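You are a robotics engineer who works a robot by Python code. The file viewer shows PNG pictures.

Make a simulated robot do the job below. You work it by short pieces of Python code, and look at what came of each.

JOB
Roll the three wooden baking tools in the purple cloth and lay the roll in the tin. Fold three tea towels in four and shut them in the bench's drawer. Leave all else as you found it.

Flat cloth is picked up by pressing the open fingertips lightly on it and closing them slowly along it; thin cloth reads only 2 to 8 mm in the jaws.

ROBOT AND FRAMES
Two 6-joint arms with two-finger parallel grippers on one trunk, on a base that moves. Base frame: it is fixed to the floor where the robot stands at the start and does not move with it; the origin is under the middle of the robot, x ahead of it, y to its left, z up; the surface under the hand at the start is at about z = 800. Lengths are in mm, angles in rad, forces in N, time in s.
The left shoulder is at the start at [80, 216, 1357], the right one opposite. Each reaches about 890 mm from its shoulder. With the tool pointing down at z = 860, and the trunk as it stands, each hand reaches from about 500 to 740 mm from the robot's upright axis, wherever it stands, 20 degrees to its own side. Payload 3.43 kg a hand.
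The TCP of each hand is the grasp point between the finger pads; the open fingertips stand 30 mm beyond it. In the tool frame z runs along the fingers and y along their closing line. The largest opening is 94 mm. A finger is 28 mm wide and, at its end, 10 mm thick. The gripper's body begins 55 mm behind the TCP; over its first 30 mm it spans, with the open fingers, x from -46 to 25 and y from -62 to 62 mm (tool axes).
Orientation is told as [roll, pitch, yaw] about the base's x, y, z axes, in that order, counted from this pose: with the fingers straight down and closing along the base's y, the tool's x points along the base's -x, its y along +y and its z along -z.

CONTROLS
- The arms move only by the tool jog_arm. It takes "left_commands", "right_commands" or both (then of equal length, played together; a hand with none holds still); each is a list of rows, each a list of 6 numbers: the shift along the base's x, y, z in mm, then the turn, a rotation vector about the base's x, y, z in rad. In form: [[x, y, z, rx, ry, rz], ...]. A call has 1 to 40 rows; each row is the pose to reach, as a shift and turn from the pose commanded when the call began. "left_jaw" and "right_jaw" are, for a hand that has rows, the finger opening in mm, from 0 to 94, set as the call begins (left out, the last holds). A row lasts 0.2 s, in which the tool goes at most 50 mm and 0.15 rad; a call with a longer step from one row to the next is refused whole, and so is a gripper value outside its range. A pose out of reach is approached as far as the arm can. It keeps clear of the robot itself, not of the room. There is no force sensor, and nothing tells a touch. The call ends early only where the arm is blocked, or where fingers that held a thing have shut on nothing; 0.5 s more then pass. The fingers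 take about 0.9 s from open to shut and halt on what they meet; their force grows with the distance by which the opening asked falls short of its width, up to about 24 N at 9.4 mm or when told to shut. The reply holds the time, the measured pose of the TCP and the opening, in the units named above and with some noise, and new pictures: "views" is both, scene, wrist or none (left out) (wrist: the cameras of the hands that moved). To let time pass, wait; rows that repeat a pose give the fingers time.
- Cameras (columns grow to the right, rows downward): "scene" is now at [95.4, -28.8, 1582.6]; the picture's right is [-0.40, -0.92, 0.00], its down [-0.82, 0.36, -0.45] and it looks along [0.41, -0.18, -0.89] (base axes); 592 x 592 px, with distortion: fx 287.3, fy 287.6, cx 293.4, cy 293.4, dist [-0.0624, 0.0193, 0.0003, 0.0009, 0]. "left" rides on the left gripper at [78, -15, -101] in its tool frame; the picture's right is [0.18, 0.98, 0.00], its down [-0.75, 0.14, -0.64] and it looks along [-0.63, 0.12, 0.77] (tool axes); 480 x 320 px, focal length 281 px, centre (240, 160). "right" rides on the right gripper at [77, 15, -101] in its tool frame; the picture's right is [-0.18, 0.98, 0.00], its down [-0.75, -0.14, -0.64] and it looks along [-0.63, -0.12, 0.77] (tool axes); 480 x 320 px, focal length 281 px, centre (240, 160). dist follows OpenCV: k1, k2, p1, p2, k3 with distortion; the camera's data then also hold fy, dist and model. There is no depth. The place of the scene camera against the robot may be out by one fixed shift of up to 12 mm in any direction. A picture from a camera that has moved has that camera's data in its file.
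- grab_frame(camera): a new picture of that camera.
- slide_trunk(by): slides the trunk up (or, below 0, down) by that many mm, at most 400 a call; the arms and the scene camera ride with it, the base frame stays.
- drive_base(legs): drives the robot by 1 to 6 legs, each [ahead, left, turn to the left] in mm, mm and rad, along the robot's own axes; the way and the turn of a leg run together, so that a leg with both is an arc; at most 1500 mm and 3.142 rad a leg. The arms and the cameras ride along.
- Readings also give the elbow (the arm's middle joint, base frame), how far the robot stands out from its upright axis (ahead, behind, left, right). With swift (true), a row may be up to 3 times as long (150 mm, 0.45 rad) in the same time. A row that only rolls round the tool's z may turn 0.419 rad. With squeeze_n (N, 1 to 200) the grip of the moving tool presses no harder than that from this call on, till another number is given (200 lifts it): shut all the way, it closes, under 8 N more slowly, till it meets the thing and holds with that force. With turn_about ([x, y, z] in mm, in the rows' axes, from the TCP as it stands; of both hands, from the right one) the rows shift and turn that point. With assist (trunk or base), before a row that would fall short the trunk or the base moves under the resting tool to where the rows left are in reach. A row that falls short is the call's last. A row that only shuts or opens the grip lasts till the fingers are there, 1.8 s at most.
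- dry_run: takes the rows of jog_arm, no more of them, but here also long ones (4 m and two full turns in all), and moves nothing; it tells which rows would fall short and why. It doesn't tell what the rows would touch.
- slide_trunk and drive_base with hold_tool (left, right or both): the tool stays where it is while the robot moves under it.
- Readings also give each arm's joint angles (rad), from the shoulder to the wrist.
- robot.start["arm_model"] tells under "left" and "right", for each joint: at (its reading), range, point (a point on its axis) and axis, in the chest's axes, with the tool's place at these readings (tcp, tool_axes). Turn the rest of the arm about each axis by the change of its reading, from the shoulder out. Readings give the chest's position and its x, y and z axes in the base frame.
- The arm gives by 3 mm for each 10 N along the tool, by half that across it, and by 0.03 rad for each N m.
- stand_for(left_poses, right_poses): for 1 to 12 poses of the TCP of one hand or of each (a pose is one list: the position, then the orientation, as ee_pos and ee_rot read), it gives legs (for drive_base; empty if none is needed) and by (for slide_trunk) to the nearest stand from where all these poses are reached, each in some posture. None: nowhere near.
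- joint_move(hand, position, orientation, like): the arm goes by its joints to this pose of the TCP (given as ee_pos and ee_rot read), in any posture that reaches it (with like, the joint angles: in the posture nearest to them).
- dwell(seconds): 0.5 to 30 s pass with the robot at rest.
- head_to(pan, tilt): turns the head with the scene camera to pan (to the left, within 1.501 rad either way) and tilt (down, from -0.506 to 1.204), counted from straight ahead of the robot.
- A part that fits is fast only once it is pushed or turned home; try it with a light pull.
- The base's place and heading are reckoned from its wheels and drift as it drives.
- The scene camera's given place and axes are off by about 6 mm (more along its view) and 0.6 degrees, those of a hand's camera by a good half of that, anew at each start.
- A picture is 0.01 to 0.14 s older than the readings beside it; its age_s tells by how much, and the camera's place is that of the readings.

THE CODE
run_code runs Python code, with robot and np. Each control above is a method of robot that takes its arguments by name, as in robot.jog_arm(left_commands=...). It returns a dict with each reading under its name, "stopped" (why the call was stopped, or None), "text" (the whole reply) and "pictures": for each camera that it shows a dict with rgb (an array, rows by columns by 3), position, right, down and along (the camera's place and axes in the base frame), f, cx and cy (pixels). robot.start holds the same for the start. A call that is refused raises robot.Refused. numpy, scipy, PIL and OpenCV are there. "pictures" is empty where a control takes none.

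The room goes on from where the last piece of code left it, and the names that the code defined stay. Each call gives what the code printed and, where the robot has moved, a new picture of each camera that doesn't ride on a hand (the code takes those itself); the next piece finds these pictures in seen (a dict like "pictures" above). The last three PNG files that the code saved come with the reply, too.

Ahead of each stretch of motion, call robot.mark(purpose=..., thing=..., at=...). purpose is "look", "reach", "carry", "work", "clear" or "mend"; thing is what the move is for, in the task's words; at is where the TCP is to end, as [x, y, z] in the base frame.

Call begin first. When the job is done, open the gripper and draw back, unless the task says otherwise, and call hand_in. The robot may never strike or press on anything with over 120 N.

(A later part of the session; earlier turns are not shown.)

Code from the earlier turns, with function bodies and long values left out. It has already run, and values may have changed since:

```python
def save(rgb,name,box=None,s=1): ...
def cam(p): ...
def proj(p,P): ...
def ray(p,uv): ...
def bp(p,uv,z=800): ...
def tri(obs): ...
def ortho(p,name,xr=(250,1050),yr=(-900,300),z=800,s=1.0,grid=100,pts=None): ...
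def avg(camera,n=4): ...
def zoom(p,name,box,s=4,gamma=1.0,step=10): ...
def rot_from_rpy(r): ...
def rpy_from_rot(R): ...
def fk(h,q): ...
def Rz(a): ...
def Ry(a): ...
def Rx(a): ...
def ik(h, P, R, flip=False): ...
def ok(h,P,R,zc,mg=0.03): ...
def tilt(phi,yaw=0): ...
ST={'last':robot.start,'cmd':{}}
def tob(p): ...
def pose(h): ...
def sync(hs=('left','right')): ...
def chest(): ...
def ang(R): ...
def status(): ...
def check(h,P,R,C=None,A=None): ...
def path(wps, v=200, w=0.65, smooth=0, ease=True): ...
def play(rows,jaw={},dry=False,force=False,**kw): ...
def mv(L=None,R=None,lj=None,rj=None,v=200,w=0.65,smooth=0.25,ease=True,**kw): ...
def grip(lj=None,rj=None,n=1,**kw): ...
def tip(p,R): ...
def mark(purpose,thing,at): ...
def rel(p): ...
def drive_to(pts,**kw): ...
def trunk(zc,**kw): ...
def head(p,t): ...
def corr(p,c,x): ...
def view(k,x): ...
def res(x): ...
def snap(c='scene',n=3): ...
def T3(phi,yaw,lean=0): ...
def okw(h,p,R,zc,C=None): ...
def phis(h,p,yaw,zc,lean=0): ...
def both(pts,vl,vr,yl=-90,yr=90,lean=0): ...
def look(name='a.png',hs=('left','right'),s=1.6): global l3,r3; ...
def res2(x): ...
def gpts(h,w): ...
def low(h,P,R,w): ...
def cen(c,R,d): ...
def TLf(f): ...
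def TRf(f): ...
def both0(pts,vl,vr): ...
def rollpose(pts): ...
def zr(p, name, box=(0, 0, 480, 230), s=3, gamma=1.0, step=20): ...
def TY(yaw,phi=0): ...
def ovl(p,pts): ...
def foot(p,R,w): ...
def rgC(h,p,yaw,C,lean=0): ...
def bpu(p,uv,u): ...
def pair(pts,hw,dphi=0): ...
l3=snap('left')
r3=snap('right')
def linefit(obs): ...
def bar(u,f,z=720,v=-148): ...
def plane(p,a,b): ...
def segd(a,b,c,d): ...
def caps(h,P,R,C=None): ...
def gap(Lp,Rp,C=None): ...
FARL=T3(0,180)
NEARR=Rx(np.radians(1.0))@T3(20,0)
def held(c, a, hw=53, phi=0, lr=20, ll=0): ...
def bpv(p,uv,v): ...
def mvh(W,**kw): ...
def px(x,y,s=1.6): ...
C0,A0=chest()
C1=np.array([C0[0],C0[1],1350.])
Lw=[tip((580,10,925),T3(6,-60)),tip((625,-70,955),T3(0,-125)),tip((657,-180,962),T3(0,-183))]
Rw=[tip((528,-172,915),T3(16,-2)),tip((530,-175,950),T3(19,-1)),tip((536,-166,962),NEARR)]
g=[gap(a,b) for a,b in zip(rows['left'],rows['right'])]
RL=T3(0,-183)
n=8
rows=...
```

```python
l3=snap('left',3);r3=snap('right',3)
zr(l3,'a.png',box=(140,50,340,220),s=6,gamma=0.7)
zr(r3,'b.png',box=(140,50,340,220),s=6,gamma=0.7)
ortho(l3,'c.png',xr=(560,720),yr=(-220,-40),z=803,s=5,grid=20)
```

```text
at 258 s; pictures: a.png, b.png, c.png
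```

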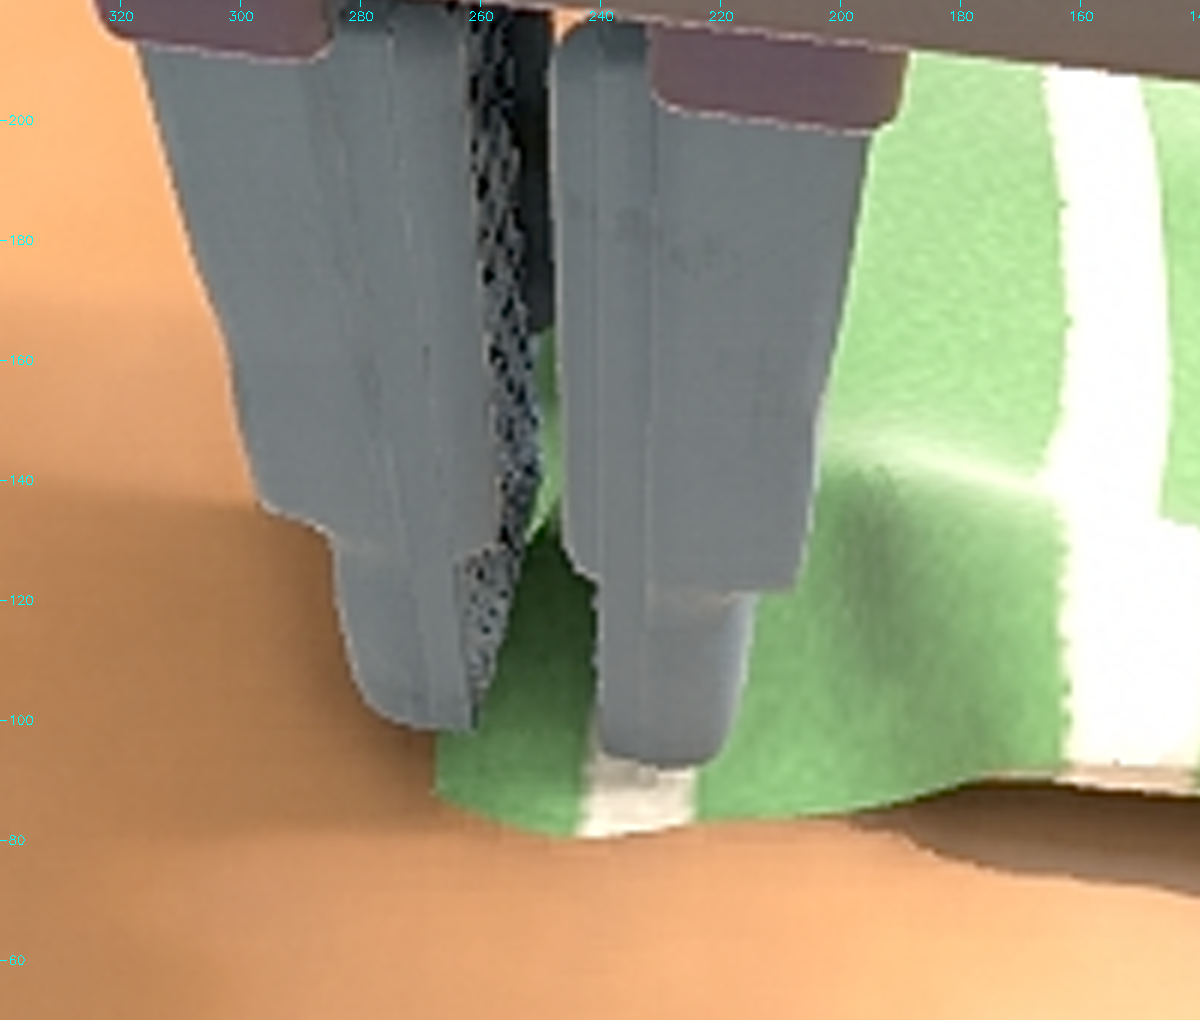

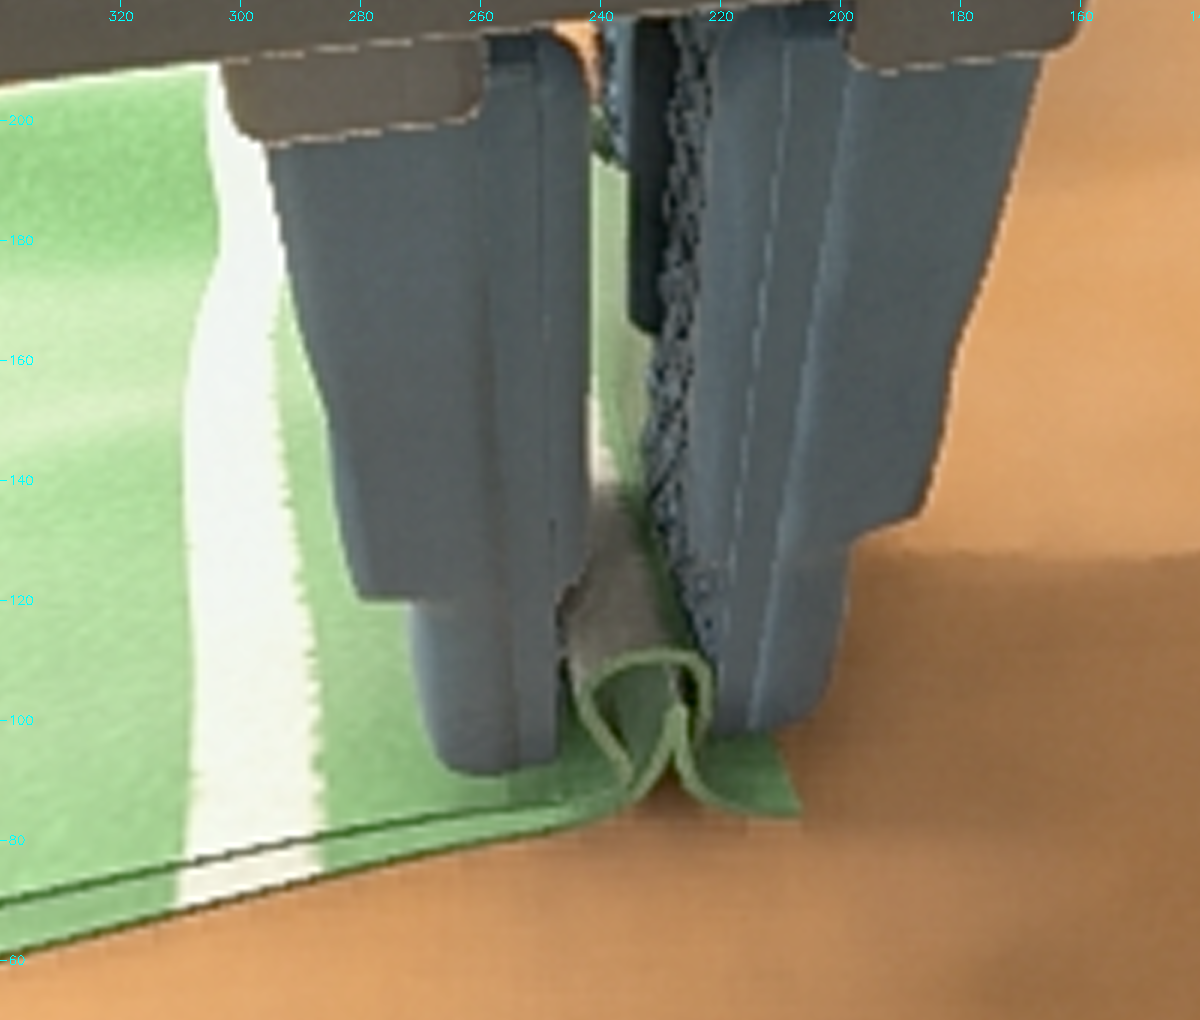

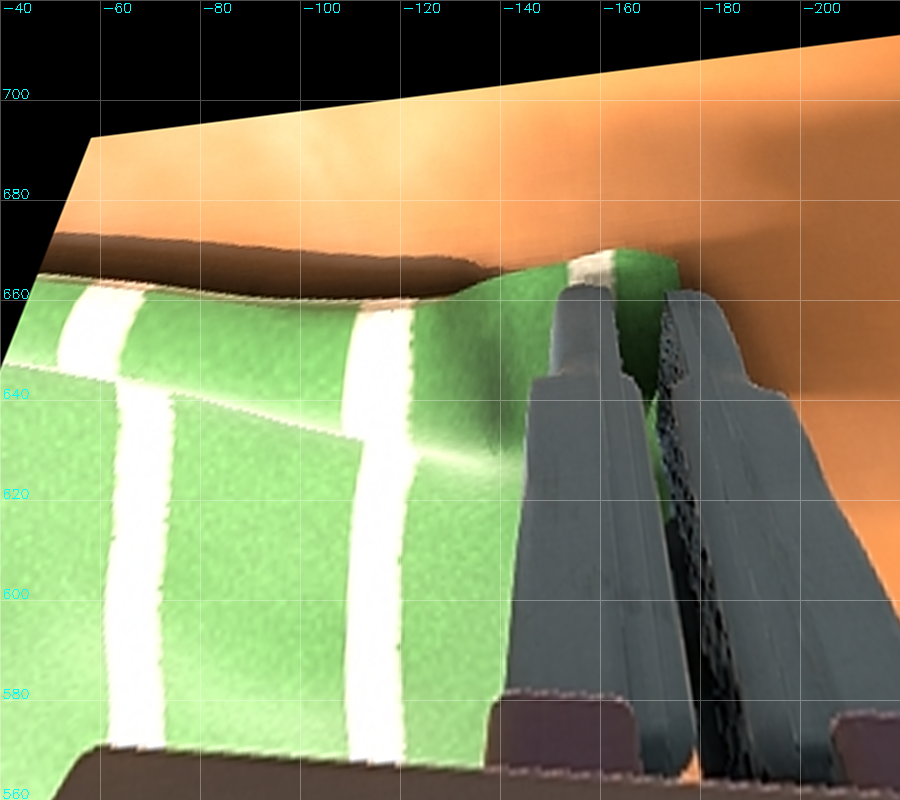

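```python
mark('mend','green tea towel',(641,-178,842))
play({'left':[tip((650,v,800.6),RL) for v in (-167,-173,-178,-178)]},{'left':36})
RL2=Rx(np.radians(-1.2))@T3(0,-183)
mv([tip((649,-178,809),RL),tip((641,-178,814),RL2)],None,v=60,smooth=0)
status()
l3=snap('left',3)
zr(l3,'a.png',box=(100,20,380,220),s=4,gamma=0.7)
ortho(l3,'c.png',xr=(560,720),yr=(-220,-40),z=803,s=5,grid=20)
```

```text
left [ 641.6 -177.2  844. ] tip [ 641.6 -177.9  814. ] err [0.6 0.1 0. ] rv [  0.1   1.9 176.9] open 36.4 q [-0.48, 0.68, 0.0, 0.78, 0.02, -1.45, -2.71]
right [ 527.7 -150.9  834.8] tip [ 537.9 -150.2  806.6] err [-0.1  0.1  2.6] rv [  1.4 -20.   -0.6] open 11.2 q [-0.52, 0.03, 0.0, 1.68, -0.15, -1.4, 0.54]
t 261.2 chest [  59.1 -123.3 1379.9] hd 0.02 stopped None out [690.0, 380.0, 350.0, 370.0]
at 261 s; pictures: scene, a.png, c.png
```

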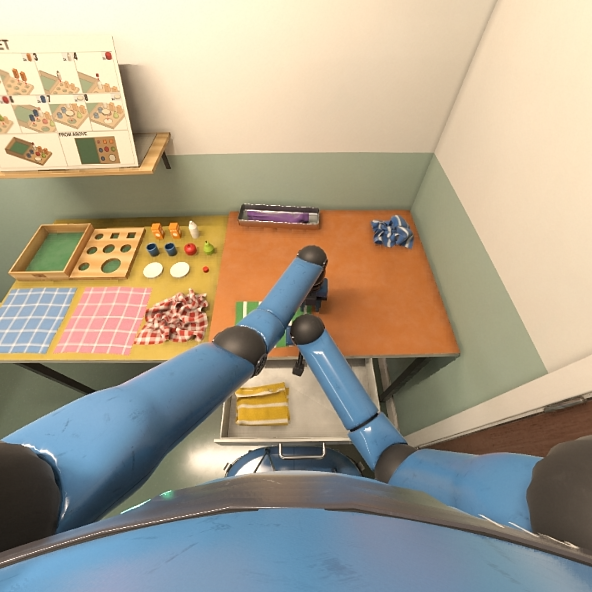

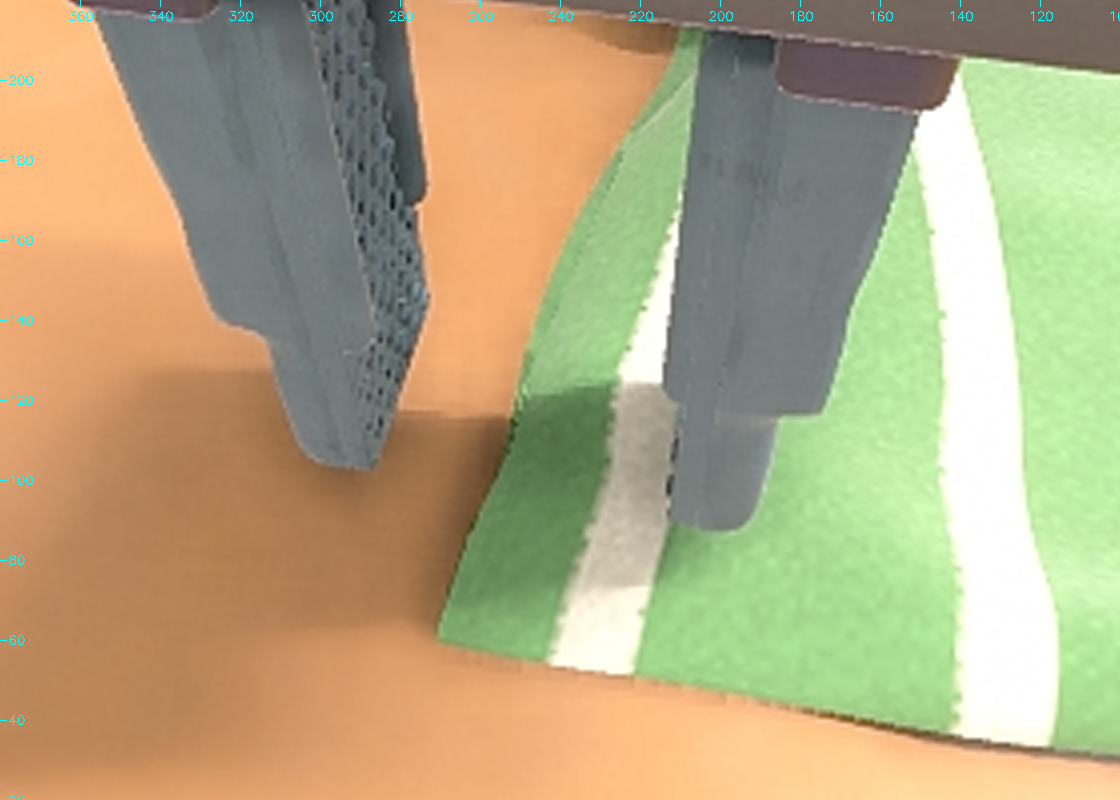

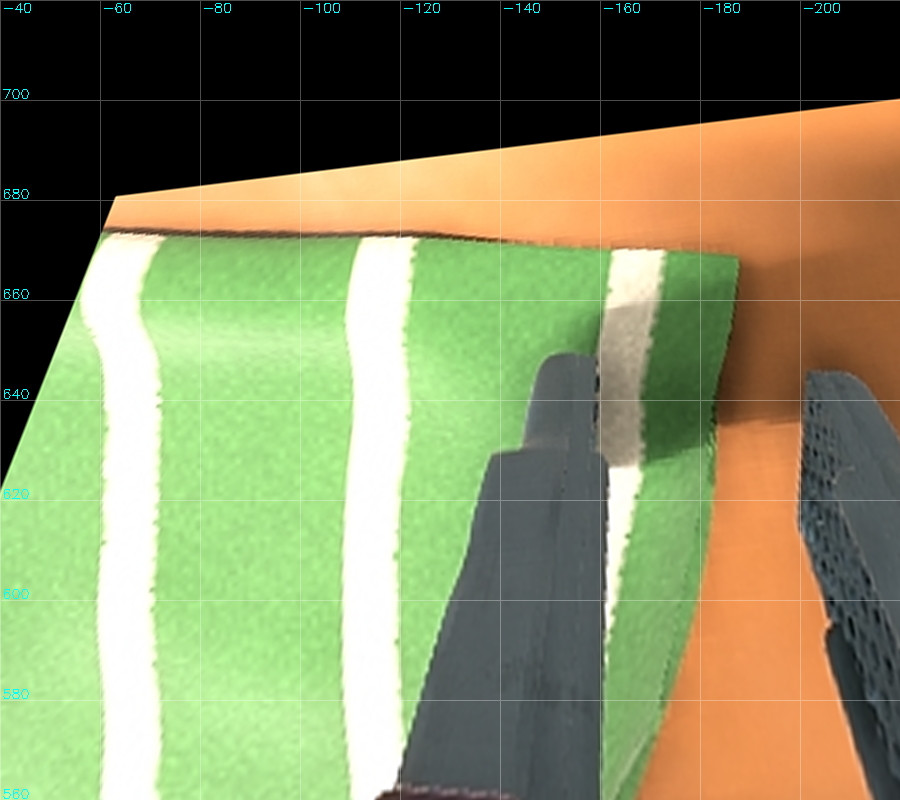

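```python
RL3=Rx(np.radians(-0.3))@T3(-12,-183)
print(okw('left',(641,-160,802),RL3,1380),check('left',*tip((641,-160,802),RL3)))
mark('mend','green tea towel',(647,-146,832))
mv([tip((641,-160,815),RL3),tip((641,-160,802.3),RL3)],None,v=[70,35],smooth=0)
status()
n=9
play({'left':[tip((641,-160+14*min(1,(i+1)/8),802.3),RL3) for i in range(n)]},{'left':0},squeeze_n=7)
status()
l3=snap('left',3)
zr(l3,'a.png',box=(140,50,340,220),s=6,gamma=0.7)
```

```text
False ('far', None)
CHECK [('left', 2, 'far'), ('left', 3, 'far'), ('left', 4, 'far')] ('left', 4, 'far') 3
Traceback (most recent call last):
  File "code96", line 4, in <module>
    mv([tip((641,-160,815),RL3),tip((641,-160,802.3),RL3)],None,v=[70,35],smooth=0)
    ~~^^^^^^^^^^^^^^^^^^^^^^^^^^^^^^^^^^^^^^^^^^^^^^^^^^^^^^^^^^^^^^^^^^^^^^^^^^^^^
  File "code6", line 86, in mv
    return play(path(wps,v,w,smooth,ease),jaw,**kw)
  File "code6", line 66, in play
    if not force and not dry: raise Exception('check failed')
                              ^^^^^^^^^^^^^^^^^^^^^^^^^^^^^^^
Exception: check failed
at 261 s; pictures: none, as the robot has not moved
```

```python
for zc in (1380,1365,1350):
  C1=np.array([C0[0],C0[1],zc])
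  for tl in (-12,-9,-6,6,8,10,12):
    Rl=T3(tl,-183)
    ok=okw('left',(641,-160,802),Rl,zc)
    try: g=gap(tip((641,-160,802),Rl),ST['cmd']['right'],C1),gap(tip((641,-146,802),Rl),ST['cmd']['right'],C1)
    except: g=None
    print(zc,tl,ok,g)
```

```text
1380 -12 False None
1380 -9 False None
1380 -6 True ((30, 'fore', 'wrist'), (31, 'fore', 'wrist'))
1380 6 True ((-9, 'fore', 'wrist'), (-2, 'fore', 'wrist'))
1380 8 True ((-14, 'fore', 'wrist'), (-6, 'fore', 'wrist'))
1380 10 True ((-18, 'fore', 'wrist'), (-10, 'fore', 'wrist'))
1380 12 True ((-23, 'fore', 'wrist'), (-15, 'fore', 'wrist'))
1365 -12 False None
1365 -9 False ((36, 'fore', 'wrist'), (35, 'fore', 'wrist'))
1365 -6 True ((20, 'fore', 'wrist'), (23, 'fore', 'wrist'))
1365 6 True ((-13, 'fore', 'wrist'), (-5, 'fore', 'wrist'))
1365 8 True ((-17, 'fore', 'wrist'), (-8, 'fore', 'wrist'))
1365 10 True ((-20, 'fore', 'wrist'), (-12, 'fore', 'wrist'))
1365 12 True ((-25, 'fore', 'wrist'), (-16, 'fore', 'wrist'))
1350 -12 False None
1350 -9 True ((24, 'fore', 'wrist'), (26, 'fore', 'wrist'))
1350 -6 True ((12, 'fore', 'wrist'), (17, 'fore', 'wrist'))
1350 6 True ((-15, 'fore', 'wrist'), (-7, 'fore', 'wrist'))
1350 8 True ((-19, 'fore', 'wrist'), (-10, 'fore', 'wrist'))
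1350 10 True ((-22, 'fore', 'wrist'), (-13, 'fore', 'wrist'))
1350 12 True ((-26, 'fore', 'wrist'), (-17, 'fore', 'wrist'))
at 261 s; pictures: none, as the robot has not moved
```

```python
RL3=Rx(np.radians(-0.3))@T3(-6.5,-183)
print(okw('left',(639,-160,801),RL3,1380))
mark('mend','green tea towel',(642,-146,831))
mv([tip((639,-160,814),RL3),tip((639,-160,800.8),RL3)],None,v=[70,35],smooth=0)
status()
n=9
play({'left':[tip((639,-160+14*min(1,(i+1)/8),800.8),RL3) for i in range(n)]},{'left':0},squeeze_n=7)
status()
l3=snap('left',3)
zr(l3,'a.png',box=(140,50,340,220),s=6,gamma=0.7)
```

```text
True
left [ 644.  -160.5  833.2] tip [ 640.7 -160.7  803.4] err [ 1.7 -0.6  2.6] rv [  9.8   0.8 176.7] open 36.4 q [-0.44, 0.82, 0.0, 0.46, 0.05, -1.39, -2.76]
right [ 527.2 -150.8  834.8] tip [ 537.6 -150.2  806.6] err [-0.5  0.2  2.6] rv [  1.3 -20.1  -0.6] open 11.2 q [-0.52, 0.03, 0.0, 1.68, -0.16, -1.4, 0.54]
t 262.7 chest [  58. -123. 1380.] hd 0.03 stopped None out [700.0, 380.0, 350.0, 370.0]
left [ 644.2 -146.4  833.2] tip [ 641.1 -146.7  803.4] err [ 1.8 -0.5  2.6] rv [  9.1   1.3 176.7] open 3.4 q [-0.42, 0.76, 0.0, 0.6, 0.05, -1.44, -2.78]
right [ 527.5 -150.9  834.8] tip [ 537.8 -150.2  806.6] err [-0.3  0.1  2.6] rv [  1.4 -20.1  -0.6] open 11.2 q [-0.52, 0.03, 0.0, 1.68, -0.16, -1.4, 0.54]
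t 265.4 chest [  58.4 -123.4 1379.9] hd 0.03 stopped None out [700.0, 380.0, 350.0, 370.0]
at 265 s; pictures: scene, a.png
```

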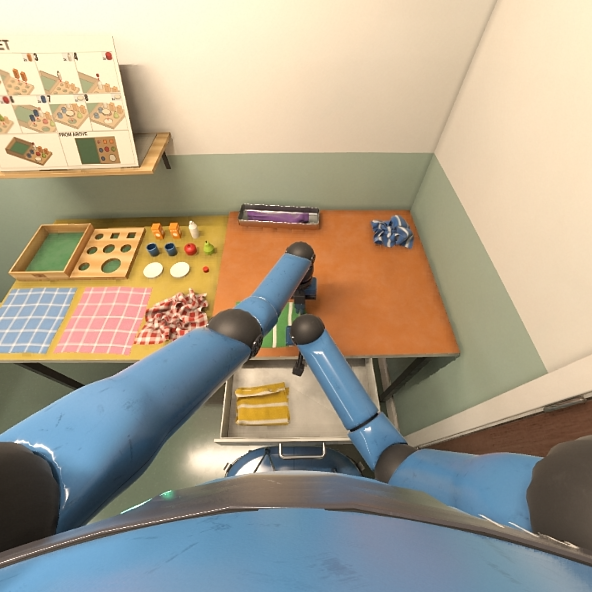

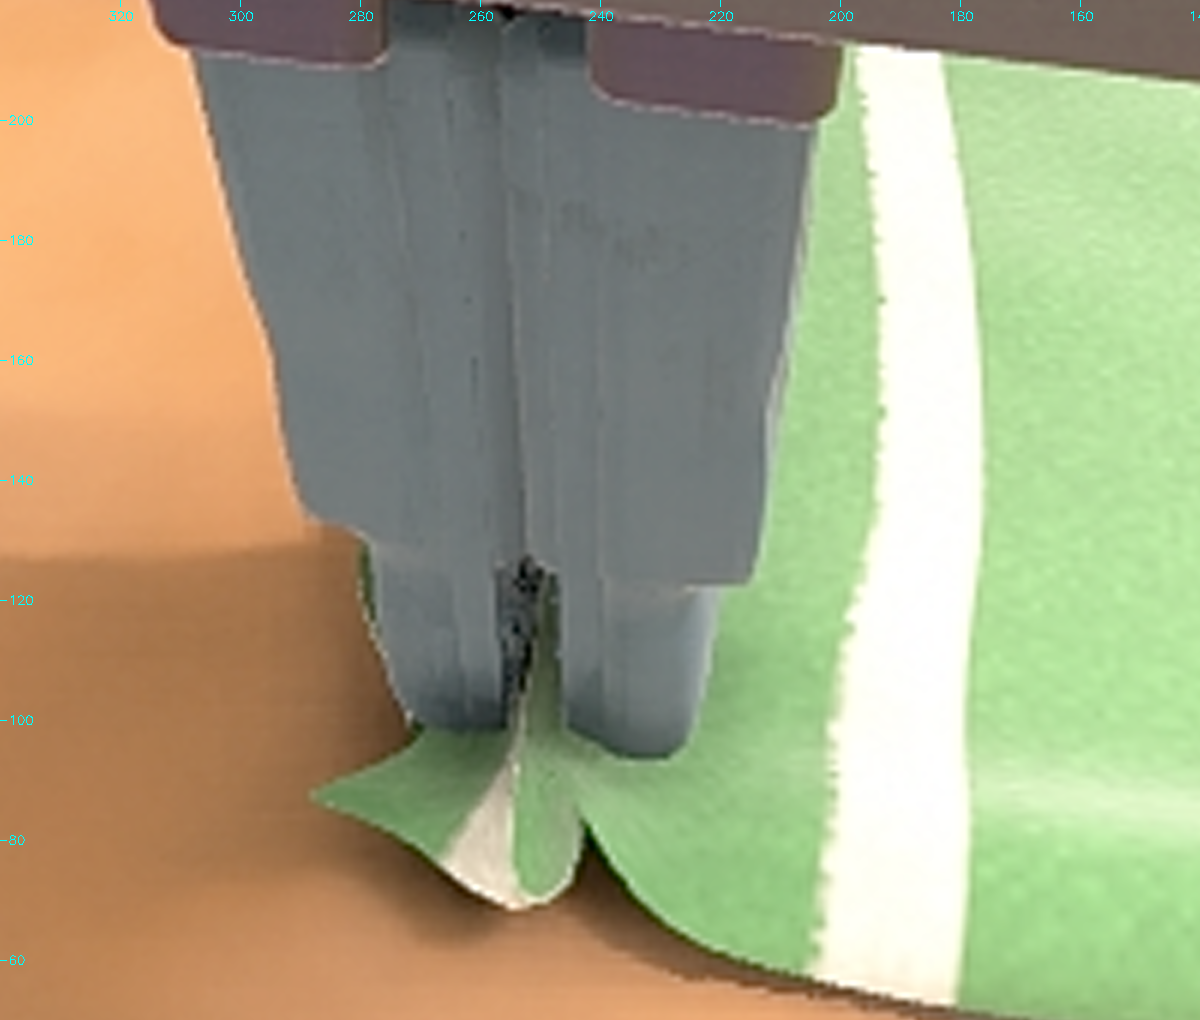

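```python
C1=np.array([C0[0],C0[1],1500.])
vc=-250;hw=52
seq=[held((590,-148,955),0,hw=hw,ll=5),held((572,-140,1005),22,hw=hw,phi=4,ll=4),held((520,-180,1024),60,hw=hw,phi=7,lr=17,ll=4),held((462,vc,1022),90,hw=hw,phi=9,lr=14,ll=4),
held((448,vc,915),85,hw=54,phi=2,lr=14,ll=4),held((436,vc,898),85,hw=54,phi=2,lr=14,ll=4),held((398,vc,864),87,hw=54,phi=0,lr=14,ll=4),held((352,vc,822),88,hw=54,phi=-4,lr=14,ll=4),held((306,vc,780),89,hw=54,phi=-8,lr=14,ll=4),
held((330,vc,768),89,hw=54,phi=-8,lr=14,ll=4),held((368,vc,742),89,hw=54,phi=-8,lr=14,ll=4),held((400,vc,711),89,hw=54,phi=-8,lr=14,ll=4)]
for Lp,Rp in seq:
    a=check('left',*Lp,C1,A0);b=check('right',*Rp,C1,A0)
    try:g=gap(Lp,Rp,C1)
    except: g=None
    print(Lp[0].round(),a[0],None if a[1] is None else a[1].round(2).tolist(),b[0],None if b[1] is None else b[1].round(2).tolist(),g)
```

```text
[ 645. -148.  985.] None [-0.43, 0.7, 0.0, 0.81, 0.04, -1.59, -2.71] None [-0.54, 0.05, 0.0, 1.77, 0.18, -1.51, -0.52] (8, 'fore', 'wrist')
[ 620. -120. 1038.] None [-0.41, 0.5, 0.0, 1.33, 0.02, -1.81, -2.35] None [-0.47, -0.04, 0.0, 2.0, 0.06, -1.54, -0.07] (41, 'blk', 'blk')
[ 543. -133. 1057.] None [-0.5, 0.28, 0.0, 1.72, 0.01, -1.89, -1.59] None [-0.18, -0.11, 0.0, 2.14, -0.2, -1.71, 0.82] (36, 'blk', 'blk')
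[ 457. -196. 1052.] None [-0.76, 0.16, 0.0, 1.86, -0.06, -1.86, -0.83] None [0.07, -0.13, 0.0, 2.18, -0.27, -1.9, 1.55] (31, 'blk', 'blk')
[ 452. -194.  945.] None [-0.73, 0.15, 0.0, 1.54, 0.03, -1.63, -0.93] None [0.07, -0.18, 0.0, 1.89, -0.25, -1.67, 1.53] (35, 'blk', 'blk')
[ 440. -194.  928.] None [-0.75, 0.12, 0.0, 1.52, 0.03, -1.58, -0.91] None [0.08, -0.21, 0.0, 1.87, -0.25, -1.62, 1.55] (35, 'blk', 'blk')
[ 401. -194.  894.] None [-0.8, 0.07, 0.0, 1.49, 0.05, -1.5, -0.82] None [0.09, -0.27, 0.0, 1.82, -0.24, -1.55, 1.61] (35, 'blk', 'blk')
[ 356. -194.  852.] None [-0.87, 0.03, 0.0, 1.39, 0.1, -1.42, -0.75] None [0.1, -0.32, 0.0, 1.72, -0.24, -1.48, 1.66] (35, 'blk', 'blk')
[ 311. -194.  809.] None [-0.94, 0.02, 0.0, 1.26, 0.16, -1.31, -0.69] None [0.11, -0.35, 0.0, 1.59, -0.23, -1.4, 1.7] (35, 'blk', 'blk')
[ 335. -194.  797.] None [-0.88, 0.08, 0.0, 1.15, 0.16, -1.27, -0.75] None [0.1, -0.28, 0.0, 1.49, -0.23, -1.38, 1.7] (35, 'blk', 'blk')
[ 373. -194.  771.] None [-0.8, 0.22, 0.0, 0.87, 0.16, -1.14, -0.85] None [0.08, -0.14, 0.0, 1.28, -0.24, -1.31, 1.7] (35, 'blk', 'blk')
[ 405. -194.  740.] far None None [0.08, 0.01, 0.0, 1.01, -0.25, -1.18, 1.73] None
at 265 s; pictures: none, as the robot has not moved
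```

```python
mark('carry','green tea towel',(590,-148,985))
Lc=[tip((639,-146,802),RL3),tip((639,-146,803),RL3),tip((639.5,-146,812),RL3),tip((640,-146,826),RL3),tip((640,-146,835),RL3)]
Rc=[tip((538,-150.5,805.2),NEARR),tip((538,-150.5,806.4),NEARR),tip((537.5,-150.5,815),NEARR),tip((537,-150.5,829),NEARR),tip((536.5,-150.5,838),NEARR)]
play({'left':[Lc[0]]+Lc,'right':[Rc[0]]+Rc},{'left':0,'right':0},squeeze_n=20)
status()
look('a.png')
```

```text
left [ 643.6 -145.6  864.7] tip [ 640.2 -145.7  834.9] err [ 0.2  0.2 -0.1] rv [ 10.2   0.5 176.7] open 2.5 q [-0.42, 0.71, 0.0, 0.78, 0.05, -1.6, -2.77]
right [ 526.  -151.4  865.7] tip [ 536.2 -150.8  837.5] err [-0.2 -0.4 -0.5] rv [  1.3 -19.9  -0.1] open 9.5 q [-0.52, 0.03, 0.0, 1.78, -0.15, -1.5, 0.51]
t 267.2 chest [  59.9 -123.5 1379.8] hd 0.02 stopped None out [700.0, 380.0, 350.0, 370.0]
at 267 s; pictures: scene, a.png
```

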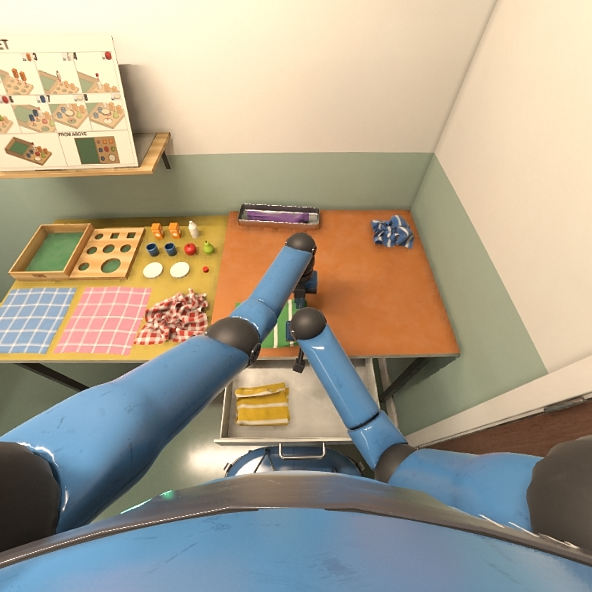

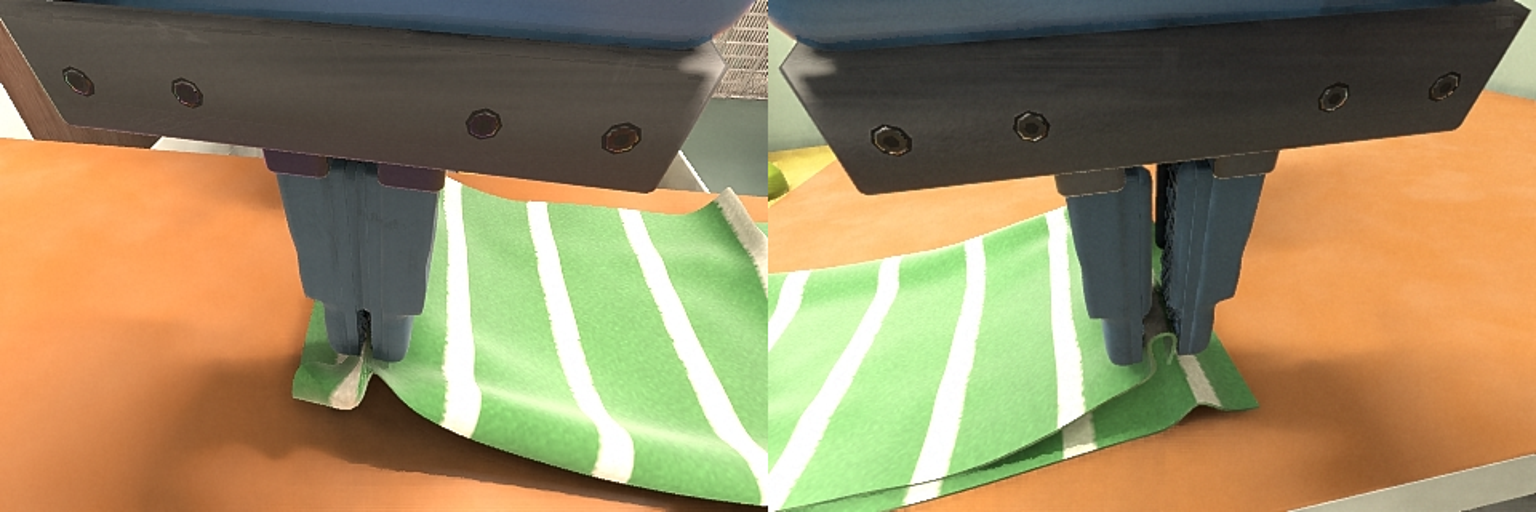

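```python
r3=snap('right',3)
zr(r3,'a.png',box=(150,30,330,200),s=6,gamma=0.6)
ortho(r3,'b.png',xr=(490,680),yr=(-220,-60),z=802,s=5,grid=20)
print(ST['last']['text'][:900])
```

```text
clock: 267.2
left_ee_pos: [609.9, -252.0, 864.7]
left_ee_rot: [0.009, -0.115, 2.92]
left_opening: 2.5
left_joint angles: [-0.424, 0.712, 0.0, 0.784, 0.049, -1.599, -2.772]
left_elbow: [372.0, -80.0, 1130.0]
right_ee_pos: [493.0, -237.9, 865.7]
right_ee_rot: [0.024, -0.347, -0.175]
right_opening: 9.5
right_joint angles: [-0.524, 0.031, 0.0, 1.78, -0.152, -1.497, 0.511]
right_elbow: [126.0, -341.0, 1019.0]
left joints allow a turn about the tool's z of: [0.175, -5.76]
right joints allow a turn about the tool's z of: [2.443, -3.491]
trunk travel left (down, up): [-711.0, 129.0]
robot x, y, heading: [37.9, -132.7, -0.173]
stands out: [700.0, 380.0, 350.0, 370.0]
chest position: [38.2, -131.8, 1379.8]
chest axes: [[0.9858, -0.1681, -0.0004], [0.1681, 0.9858, 0.0001], [0.0004, -0.0002, 1.0]]
head pan, tilt: [0.0, 0.977]
at 267 s; pictures: a.png, b.png
```

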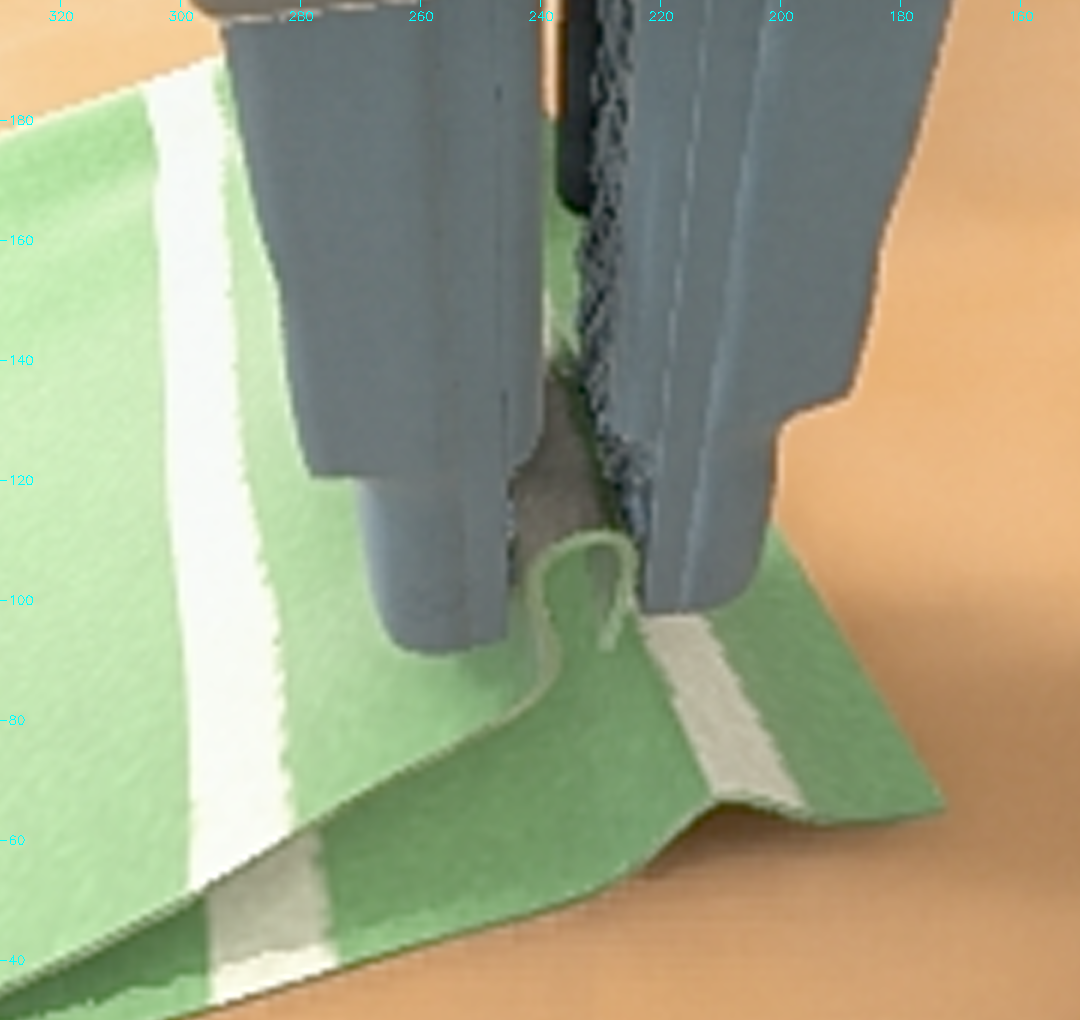

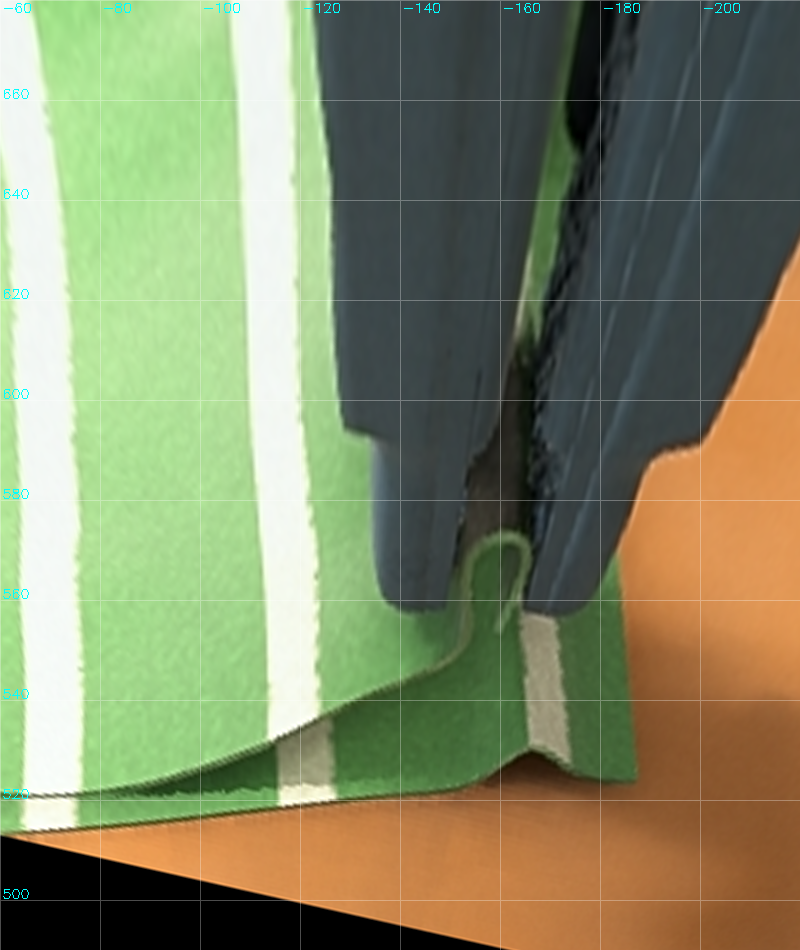

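```python
mark('mend','green tea towel',(527,-160,860))
play({'right':[tip((537,v,z),NEARR) for v,z in((-151,837),(-153,835),(-157,833),(-161,832))]},{'right':40})
status()
r3=snap('right',3)
zr(r3,'a.png',box=(130,20,340,200),s=5,gamma=0.6)
ortho(r3,'b.png',xr=(490,680),yr=(-220,-60),z=802,s=5,grid=20)
```

```text
left [ 644.4 -145.9  864.7] tip [ 641.  -146.   834.9] err [ 1.  -0.1 -0.1] rv [  9.9   0.5 176.8] open 2.5 q [-0.42, 0.71, 0.0, 0.78, 0.05, -1.59, -2.77]
right [ 526.1 -162.1  859.9] tip [ 536.3 -161.5  831.7] err [-0.6 -0.6 -0.3] rv [  1.3 -19.9  -0.4] open 39.5 q [-0.5, 0.02, 0.0, 1.78, -0.15, -1.48, 0.5]
t 268.3 chest [  59.6 -123.5 1379.9] hd 0.02 stopped None out [700.0, 380.0, 350.0, 370.0]
at 268 s; pictures: scene, a.png, b.png
```

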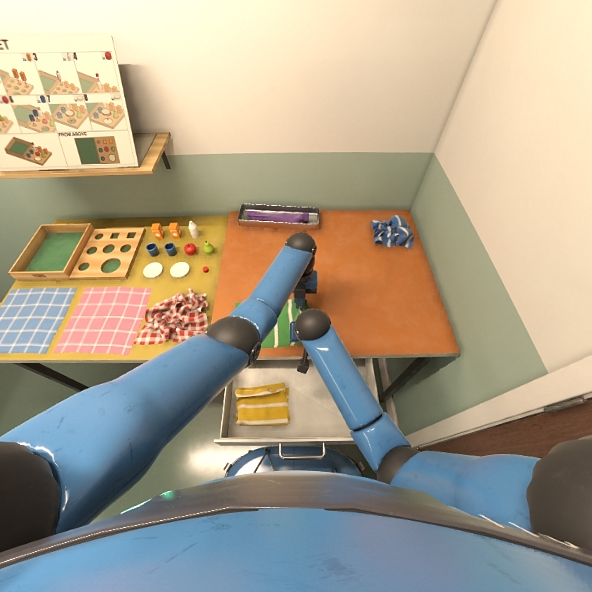

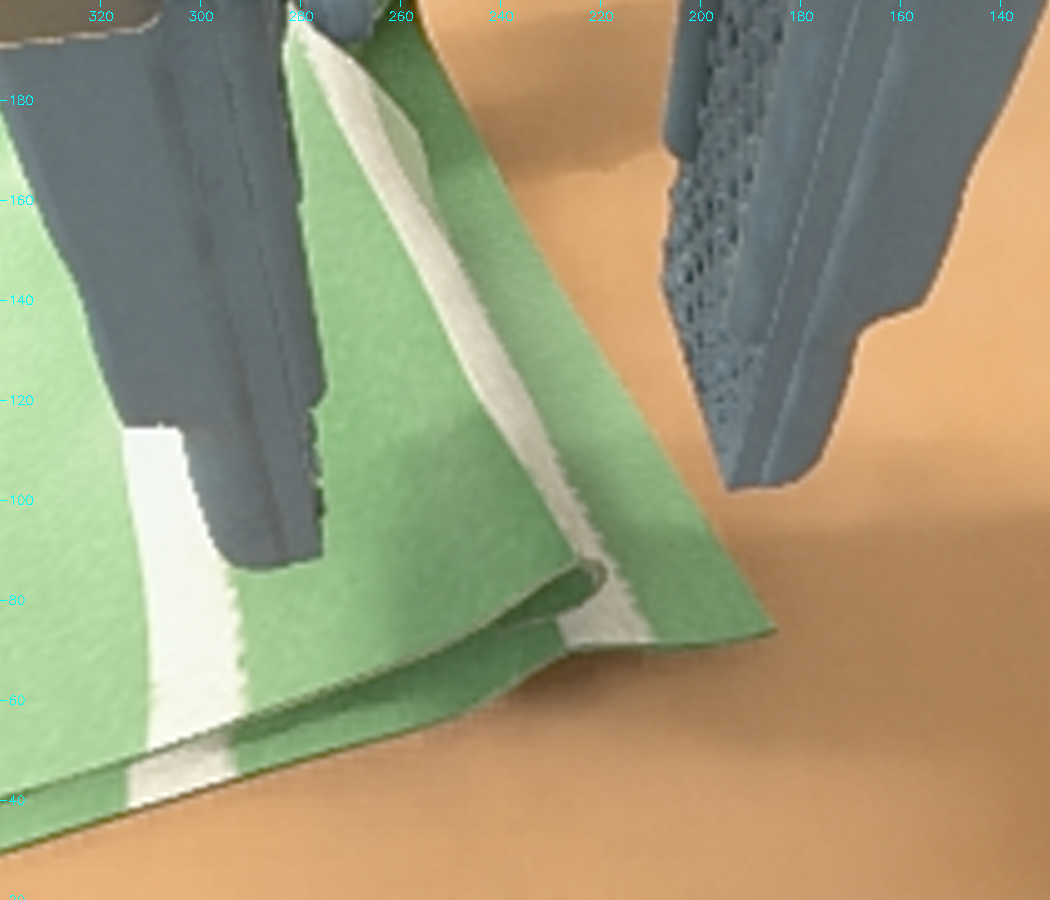

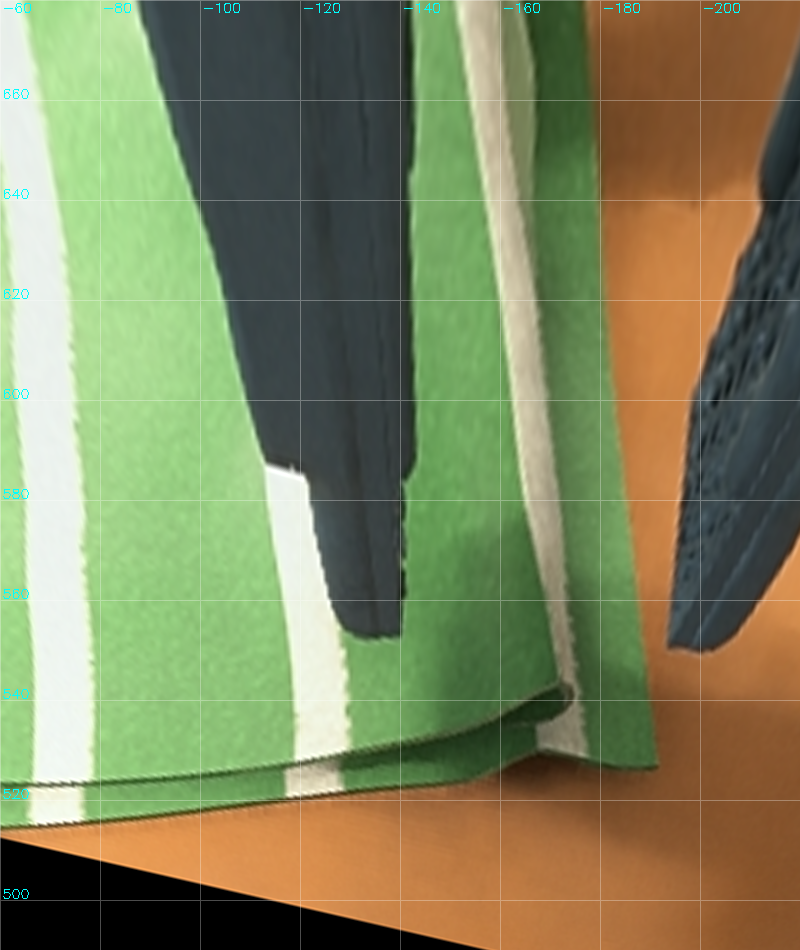

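```python
print(gap(ST['cmd']['left'],tip((546,-165,804),NEARR)),gap(ST['cmd']['left'],tip((546,-165,820),NEARR)))
mark('mend','green tea towel',(536,-150,832))
mv(None,[tip((546,-164,818),NEARR),tip((546,-164,804),NEARR)],v=[70,35],smooth=0)
status()
n=10
play({'right':[tip((546,-164+15*min(1,(i+1)/8),804),NEARR) for i in range(n)]},{'right':0},squeeze_n=7)
status()
r3=snap('right',3)
zr(r3,'a.png',box=(150,50,330,200),s=6,gamma=0.6)
```

```text
(41, 'fore', 'wrist') (33, 'fore', 'wrist')
left [ 643.8 -145.8  864.7] tip [ 640.4 -145.9  834.9] err [ 0.4  0.  -0.1] rv [  9.9   0.5 176.8] open 2.5 q [-0.42, 0.71, 0.0, 0.78, 0.05, -1.59, -2.77]
right [ 535.5 -164.8  834.7] tip [ 545.8 -164.2  806.5] err [-0.2 -0.3  2.5] rv [  1.3 -20.1  -0.4] open 39.5 q [-0.48, 0.03, 0.0, 1.68, -0.14, -1.39, 0.49]
t 269.5 chest [  58.9 -123.4 1380. ] hd 0.02 stopped None out [700.0, 380.0, 350.0, 370.0]
left [ 643.8 -145.6  864.8] tip [ 640.5 -145.7  835. ] err [ 0.4  0.2 -0. ] rv [  9.9   0.5 176.8] open 2.5 q [-0.42, 0.71, 0.0, 0.78, 0.05, -1.59, -2.77]
right [ 535.4 -149.2  834.8] tip [ 545.8 -148.5  806.7] err [-0.3  0.3  2.6] rv [  1.5 -20.3  -0.3] open 10.9 q [-0.52, 0.05, 0.0, 1.66, -0.15, -1.39, 0.52]
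t 272.0 chest [  58.8 -123.3 1379.9] hd 0.03 stopped None out [700.0, 380.0, 350.0, 370.0]
at 272 s; pictures: scene, a.png
```

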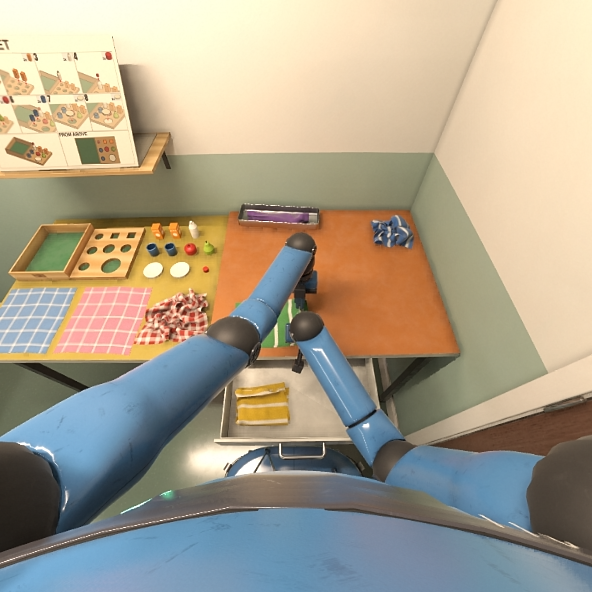

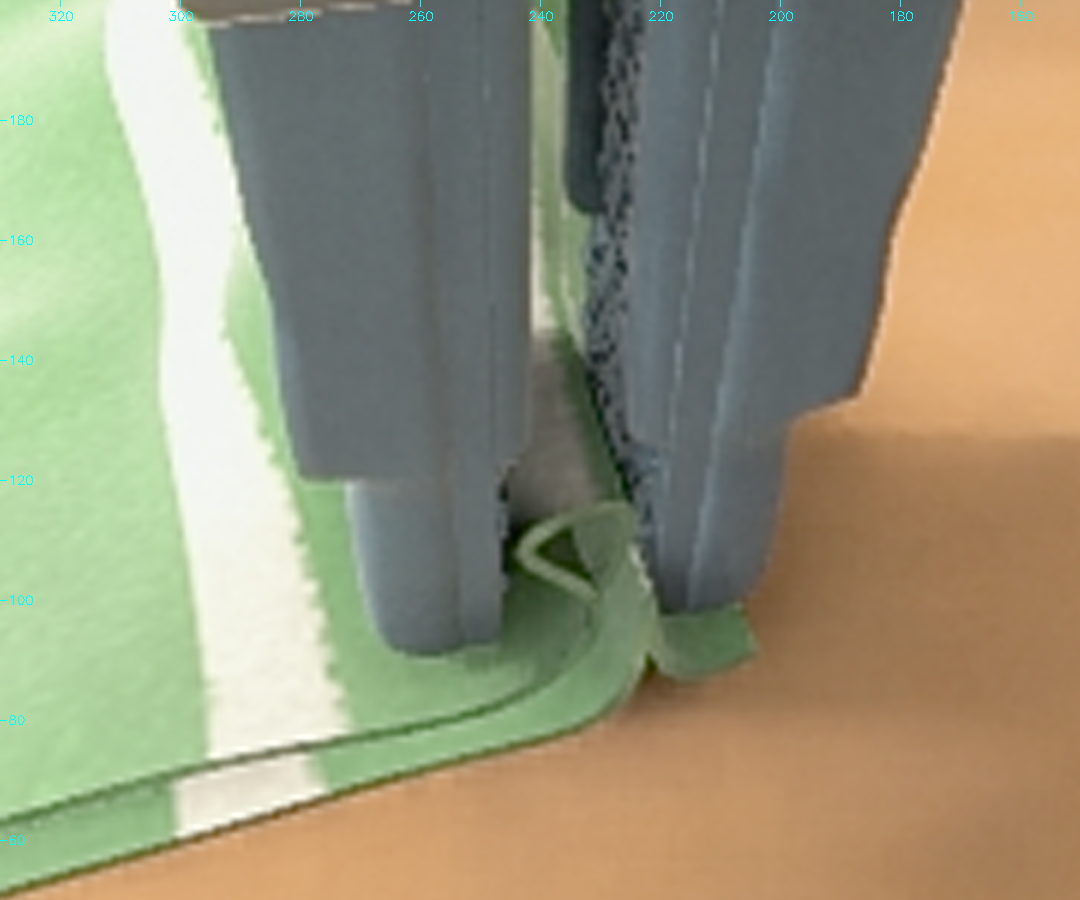

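```python
mark('mend','green tea towel',(536,-150,850))
play({'right':[tip((546,-149,z),NEARR) for z in (805.5,806.3,806.5,807,811,817,822)]},{'right':0},squeeze_n=200)
status()
r3=snap('right',3)
zr(r3,'a.png',box=(150,40,330,190),s=6,gamma=0.6)
```

```text
left [ 644.4 -145.7  864.6] tip [ 641.  -145.8  834.8] err [ 1.   0.1 -0.2] rv [ 10.    0.5 176.8] open 2.5 q [-0.42, 0.71, 0.0, 0.78, 0.05, -1.6, -2.77]
right [ 535.3 -150.   849.9] tip [ 545.6 -149.4  821.7] err [-0.4 -0.6 -0.3] rv [  1.2 -20.   -0.3] open 7.3 q [-0.52, 0.05, 0.0, 1.71, -0.15, -1.44, 0.52]
t 273.7 chest [  59.6 -123.4 1379.9] hd 0.02 stopped None out [700.0, 380.0, 350.0, 370.0]
at 274 s; pictures: scene, a.png
```

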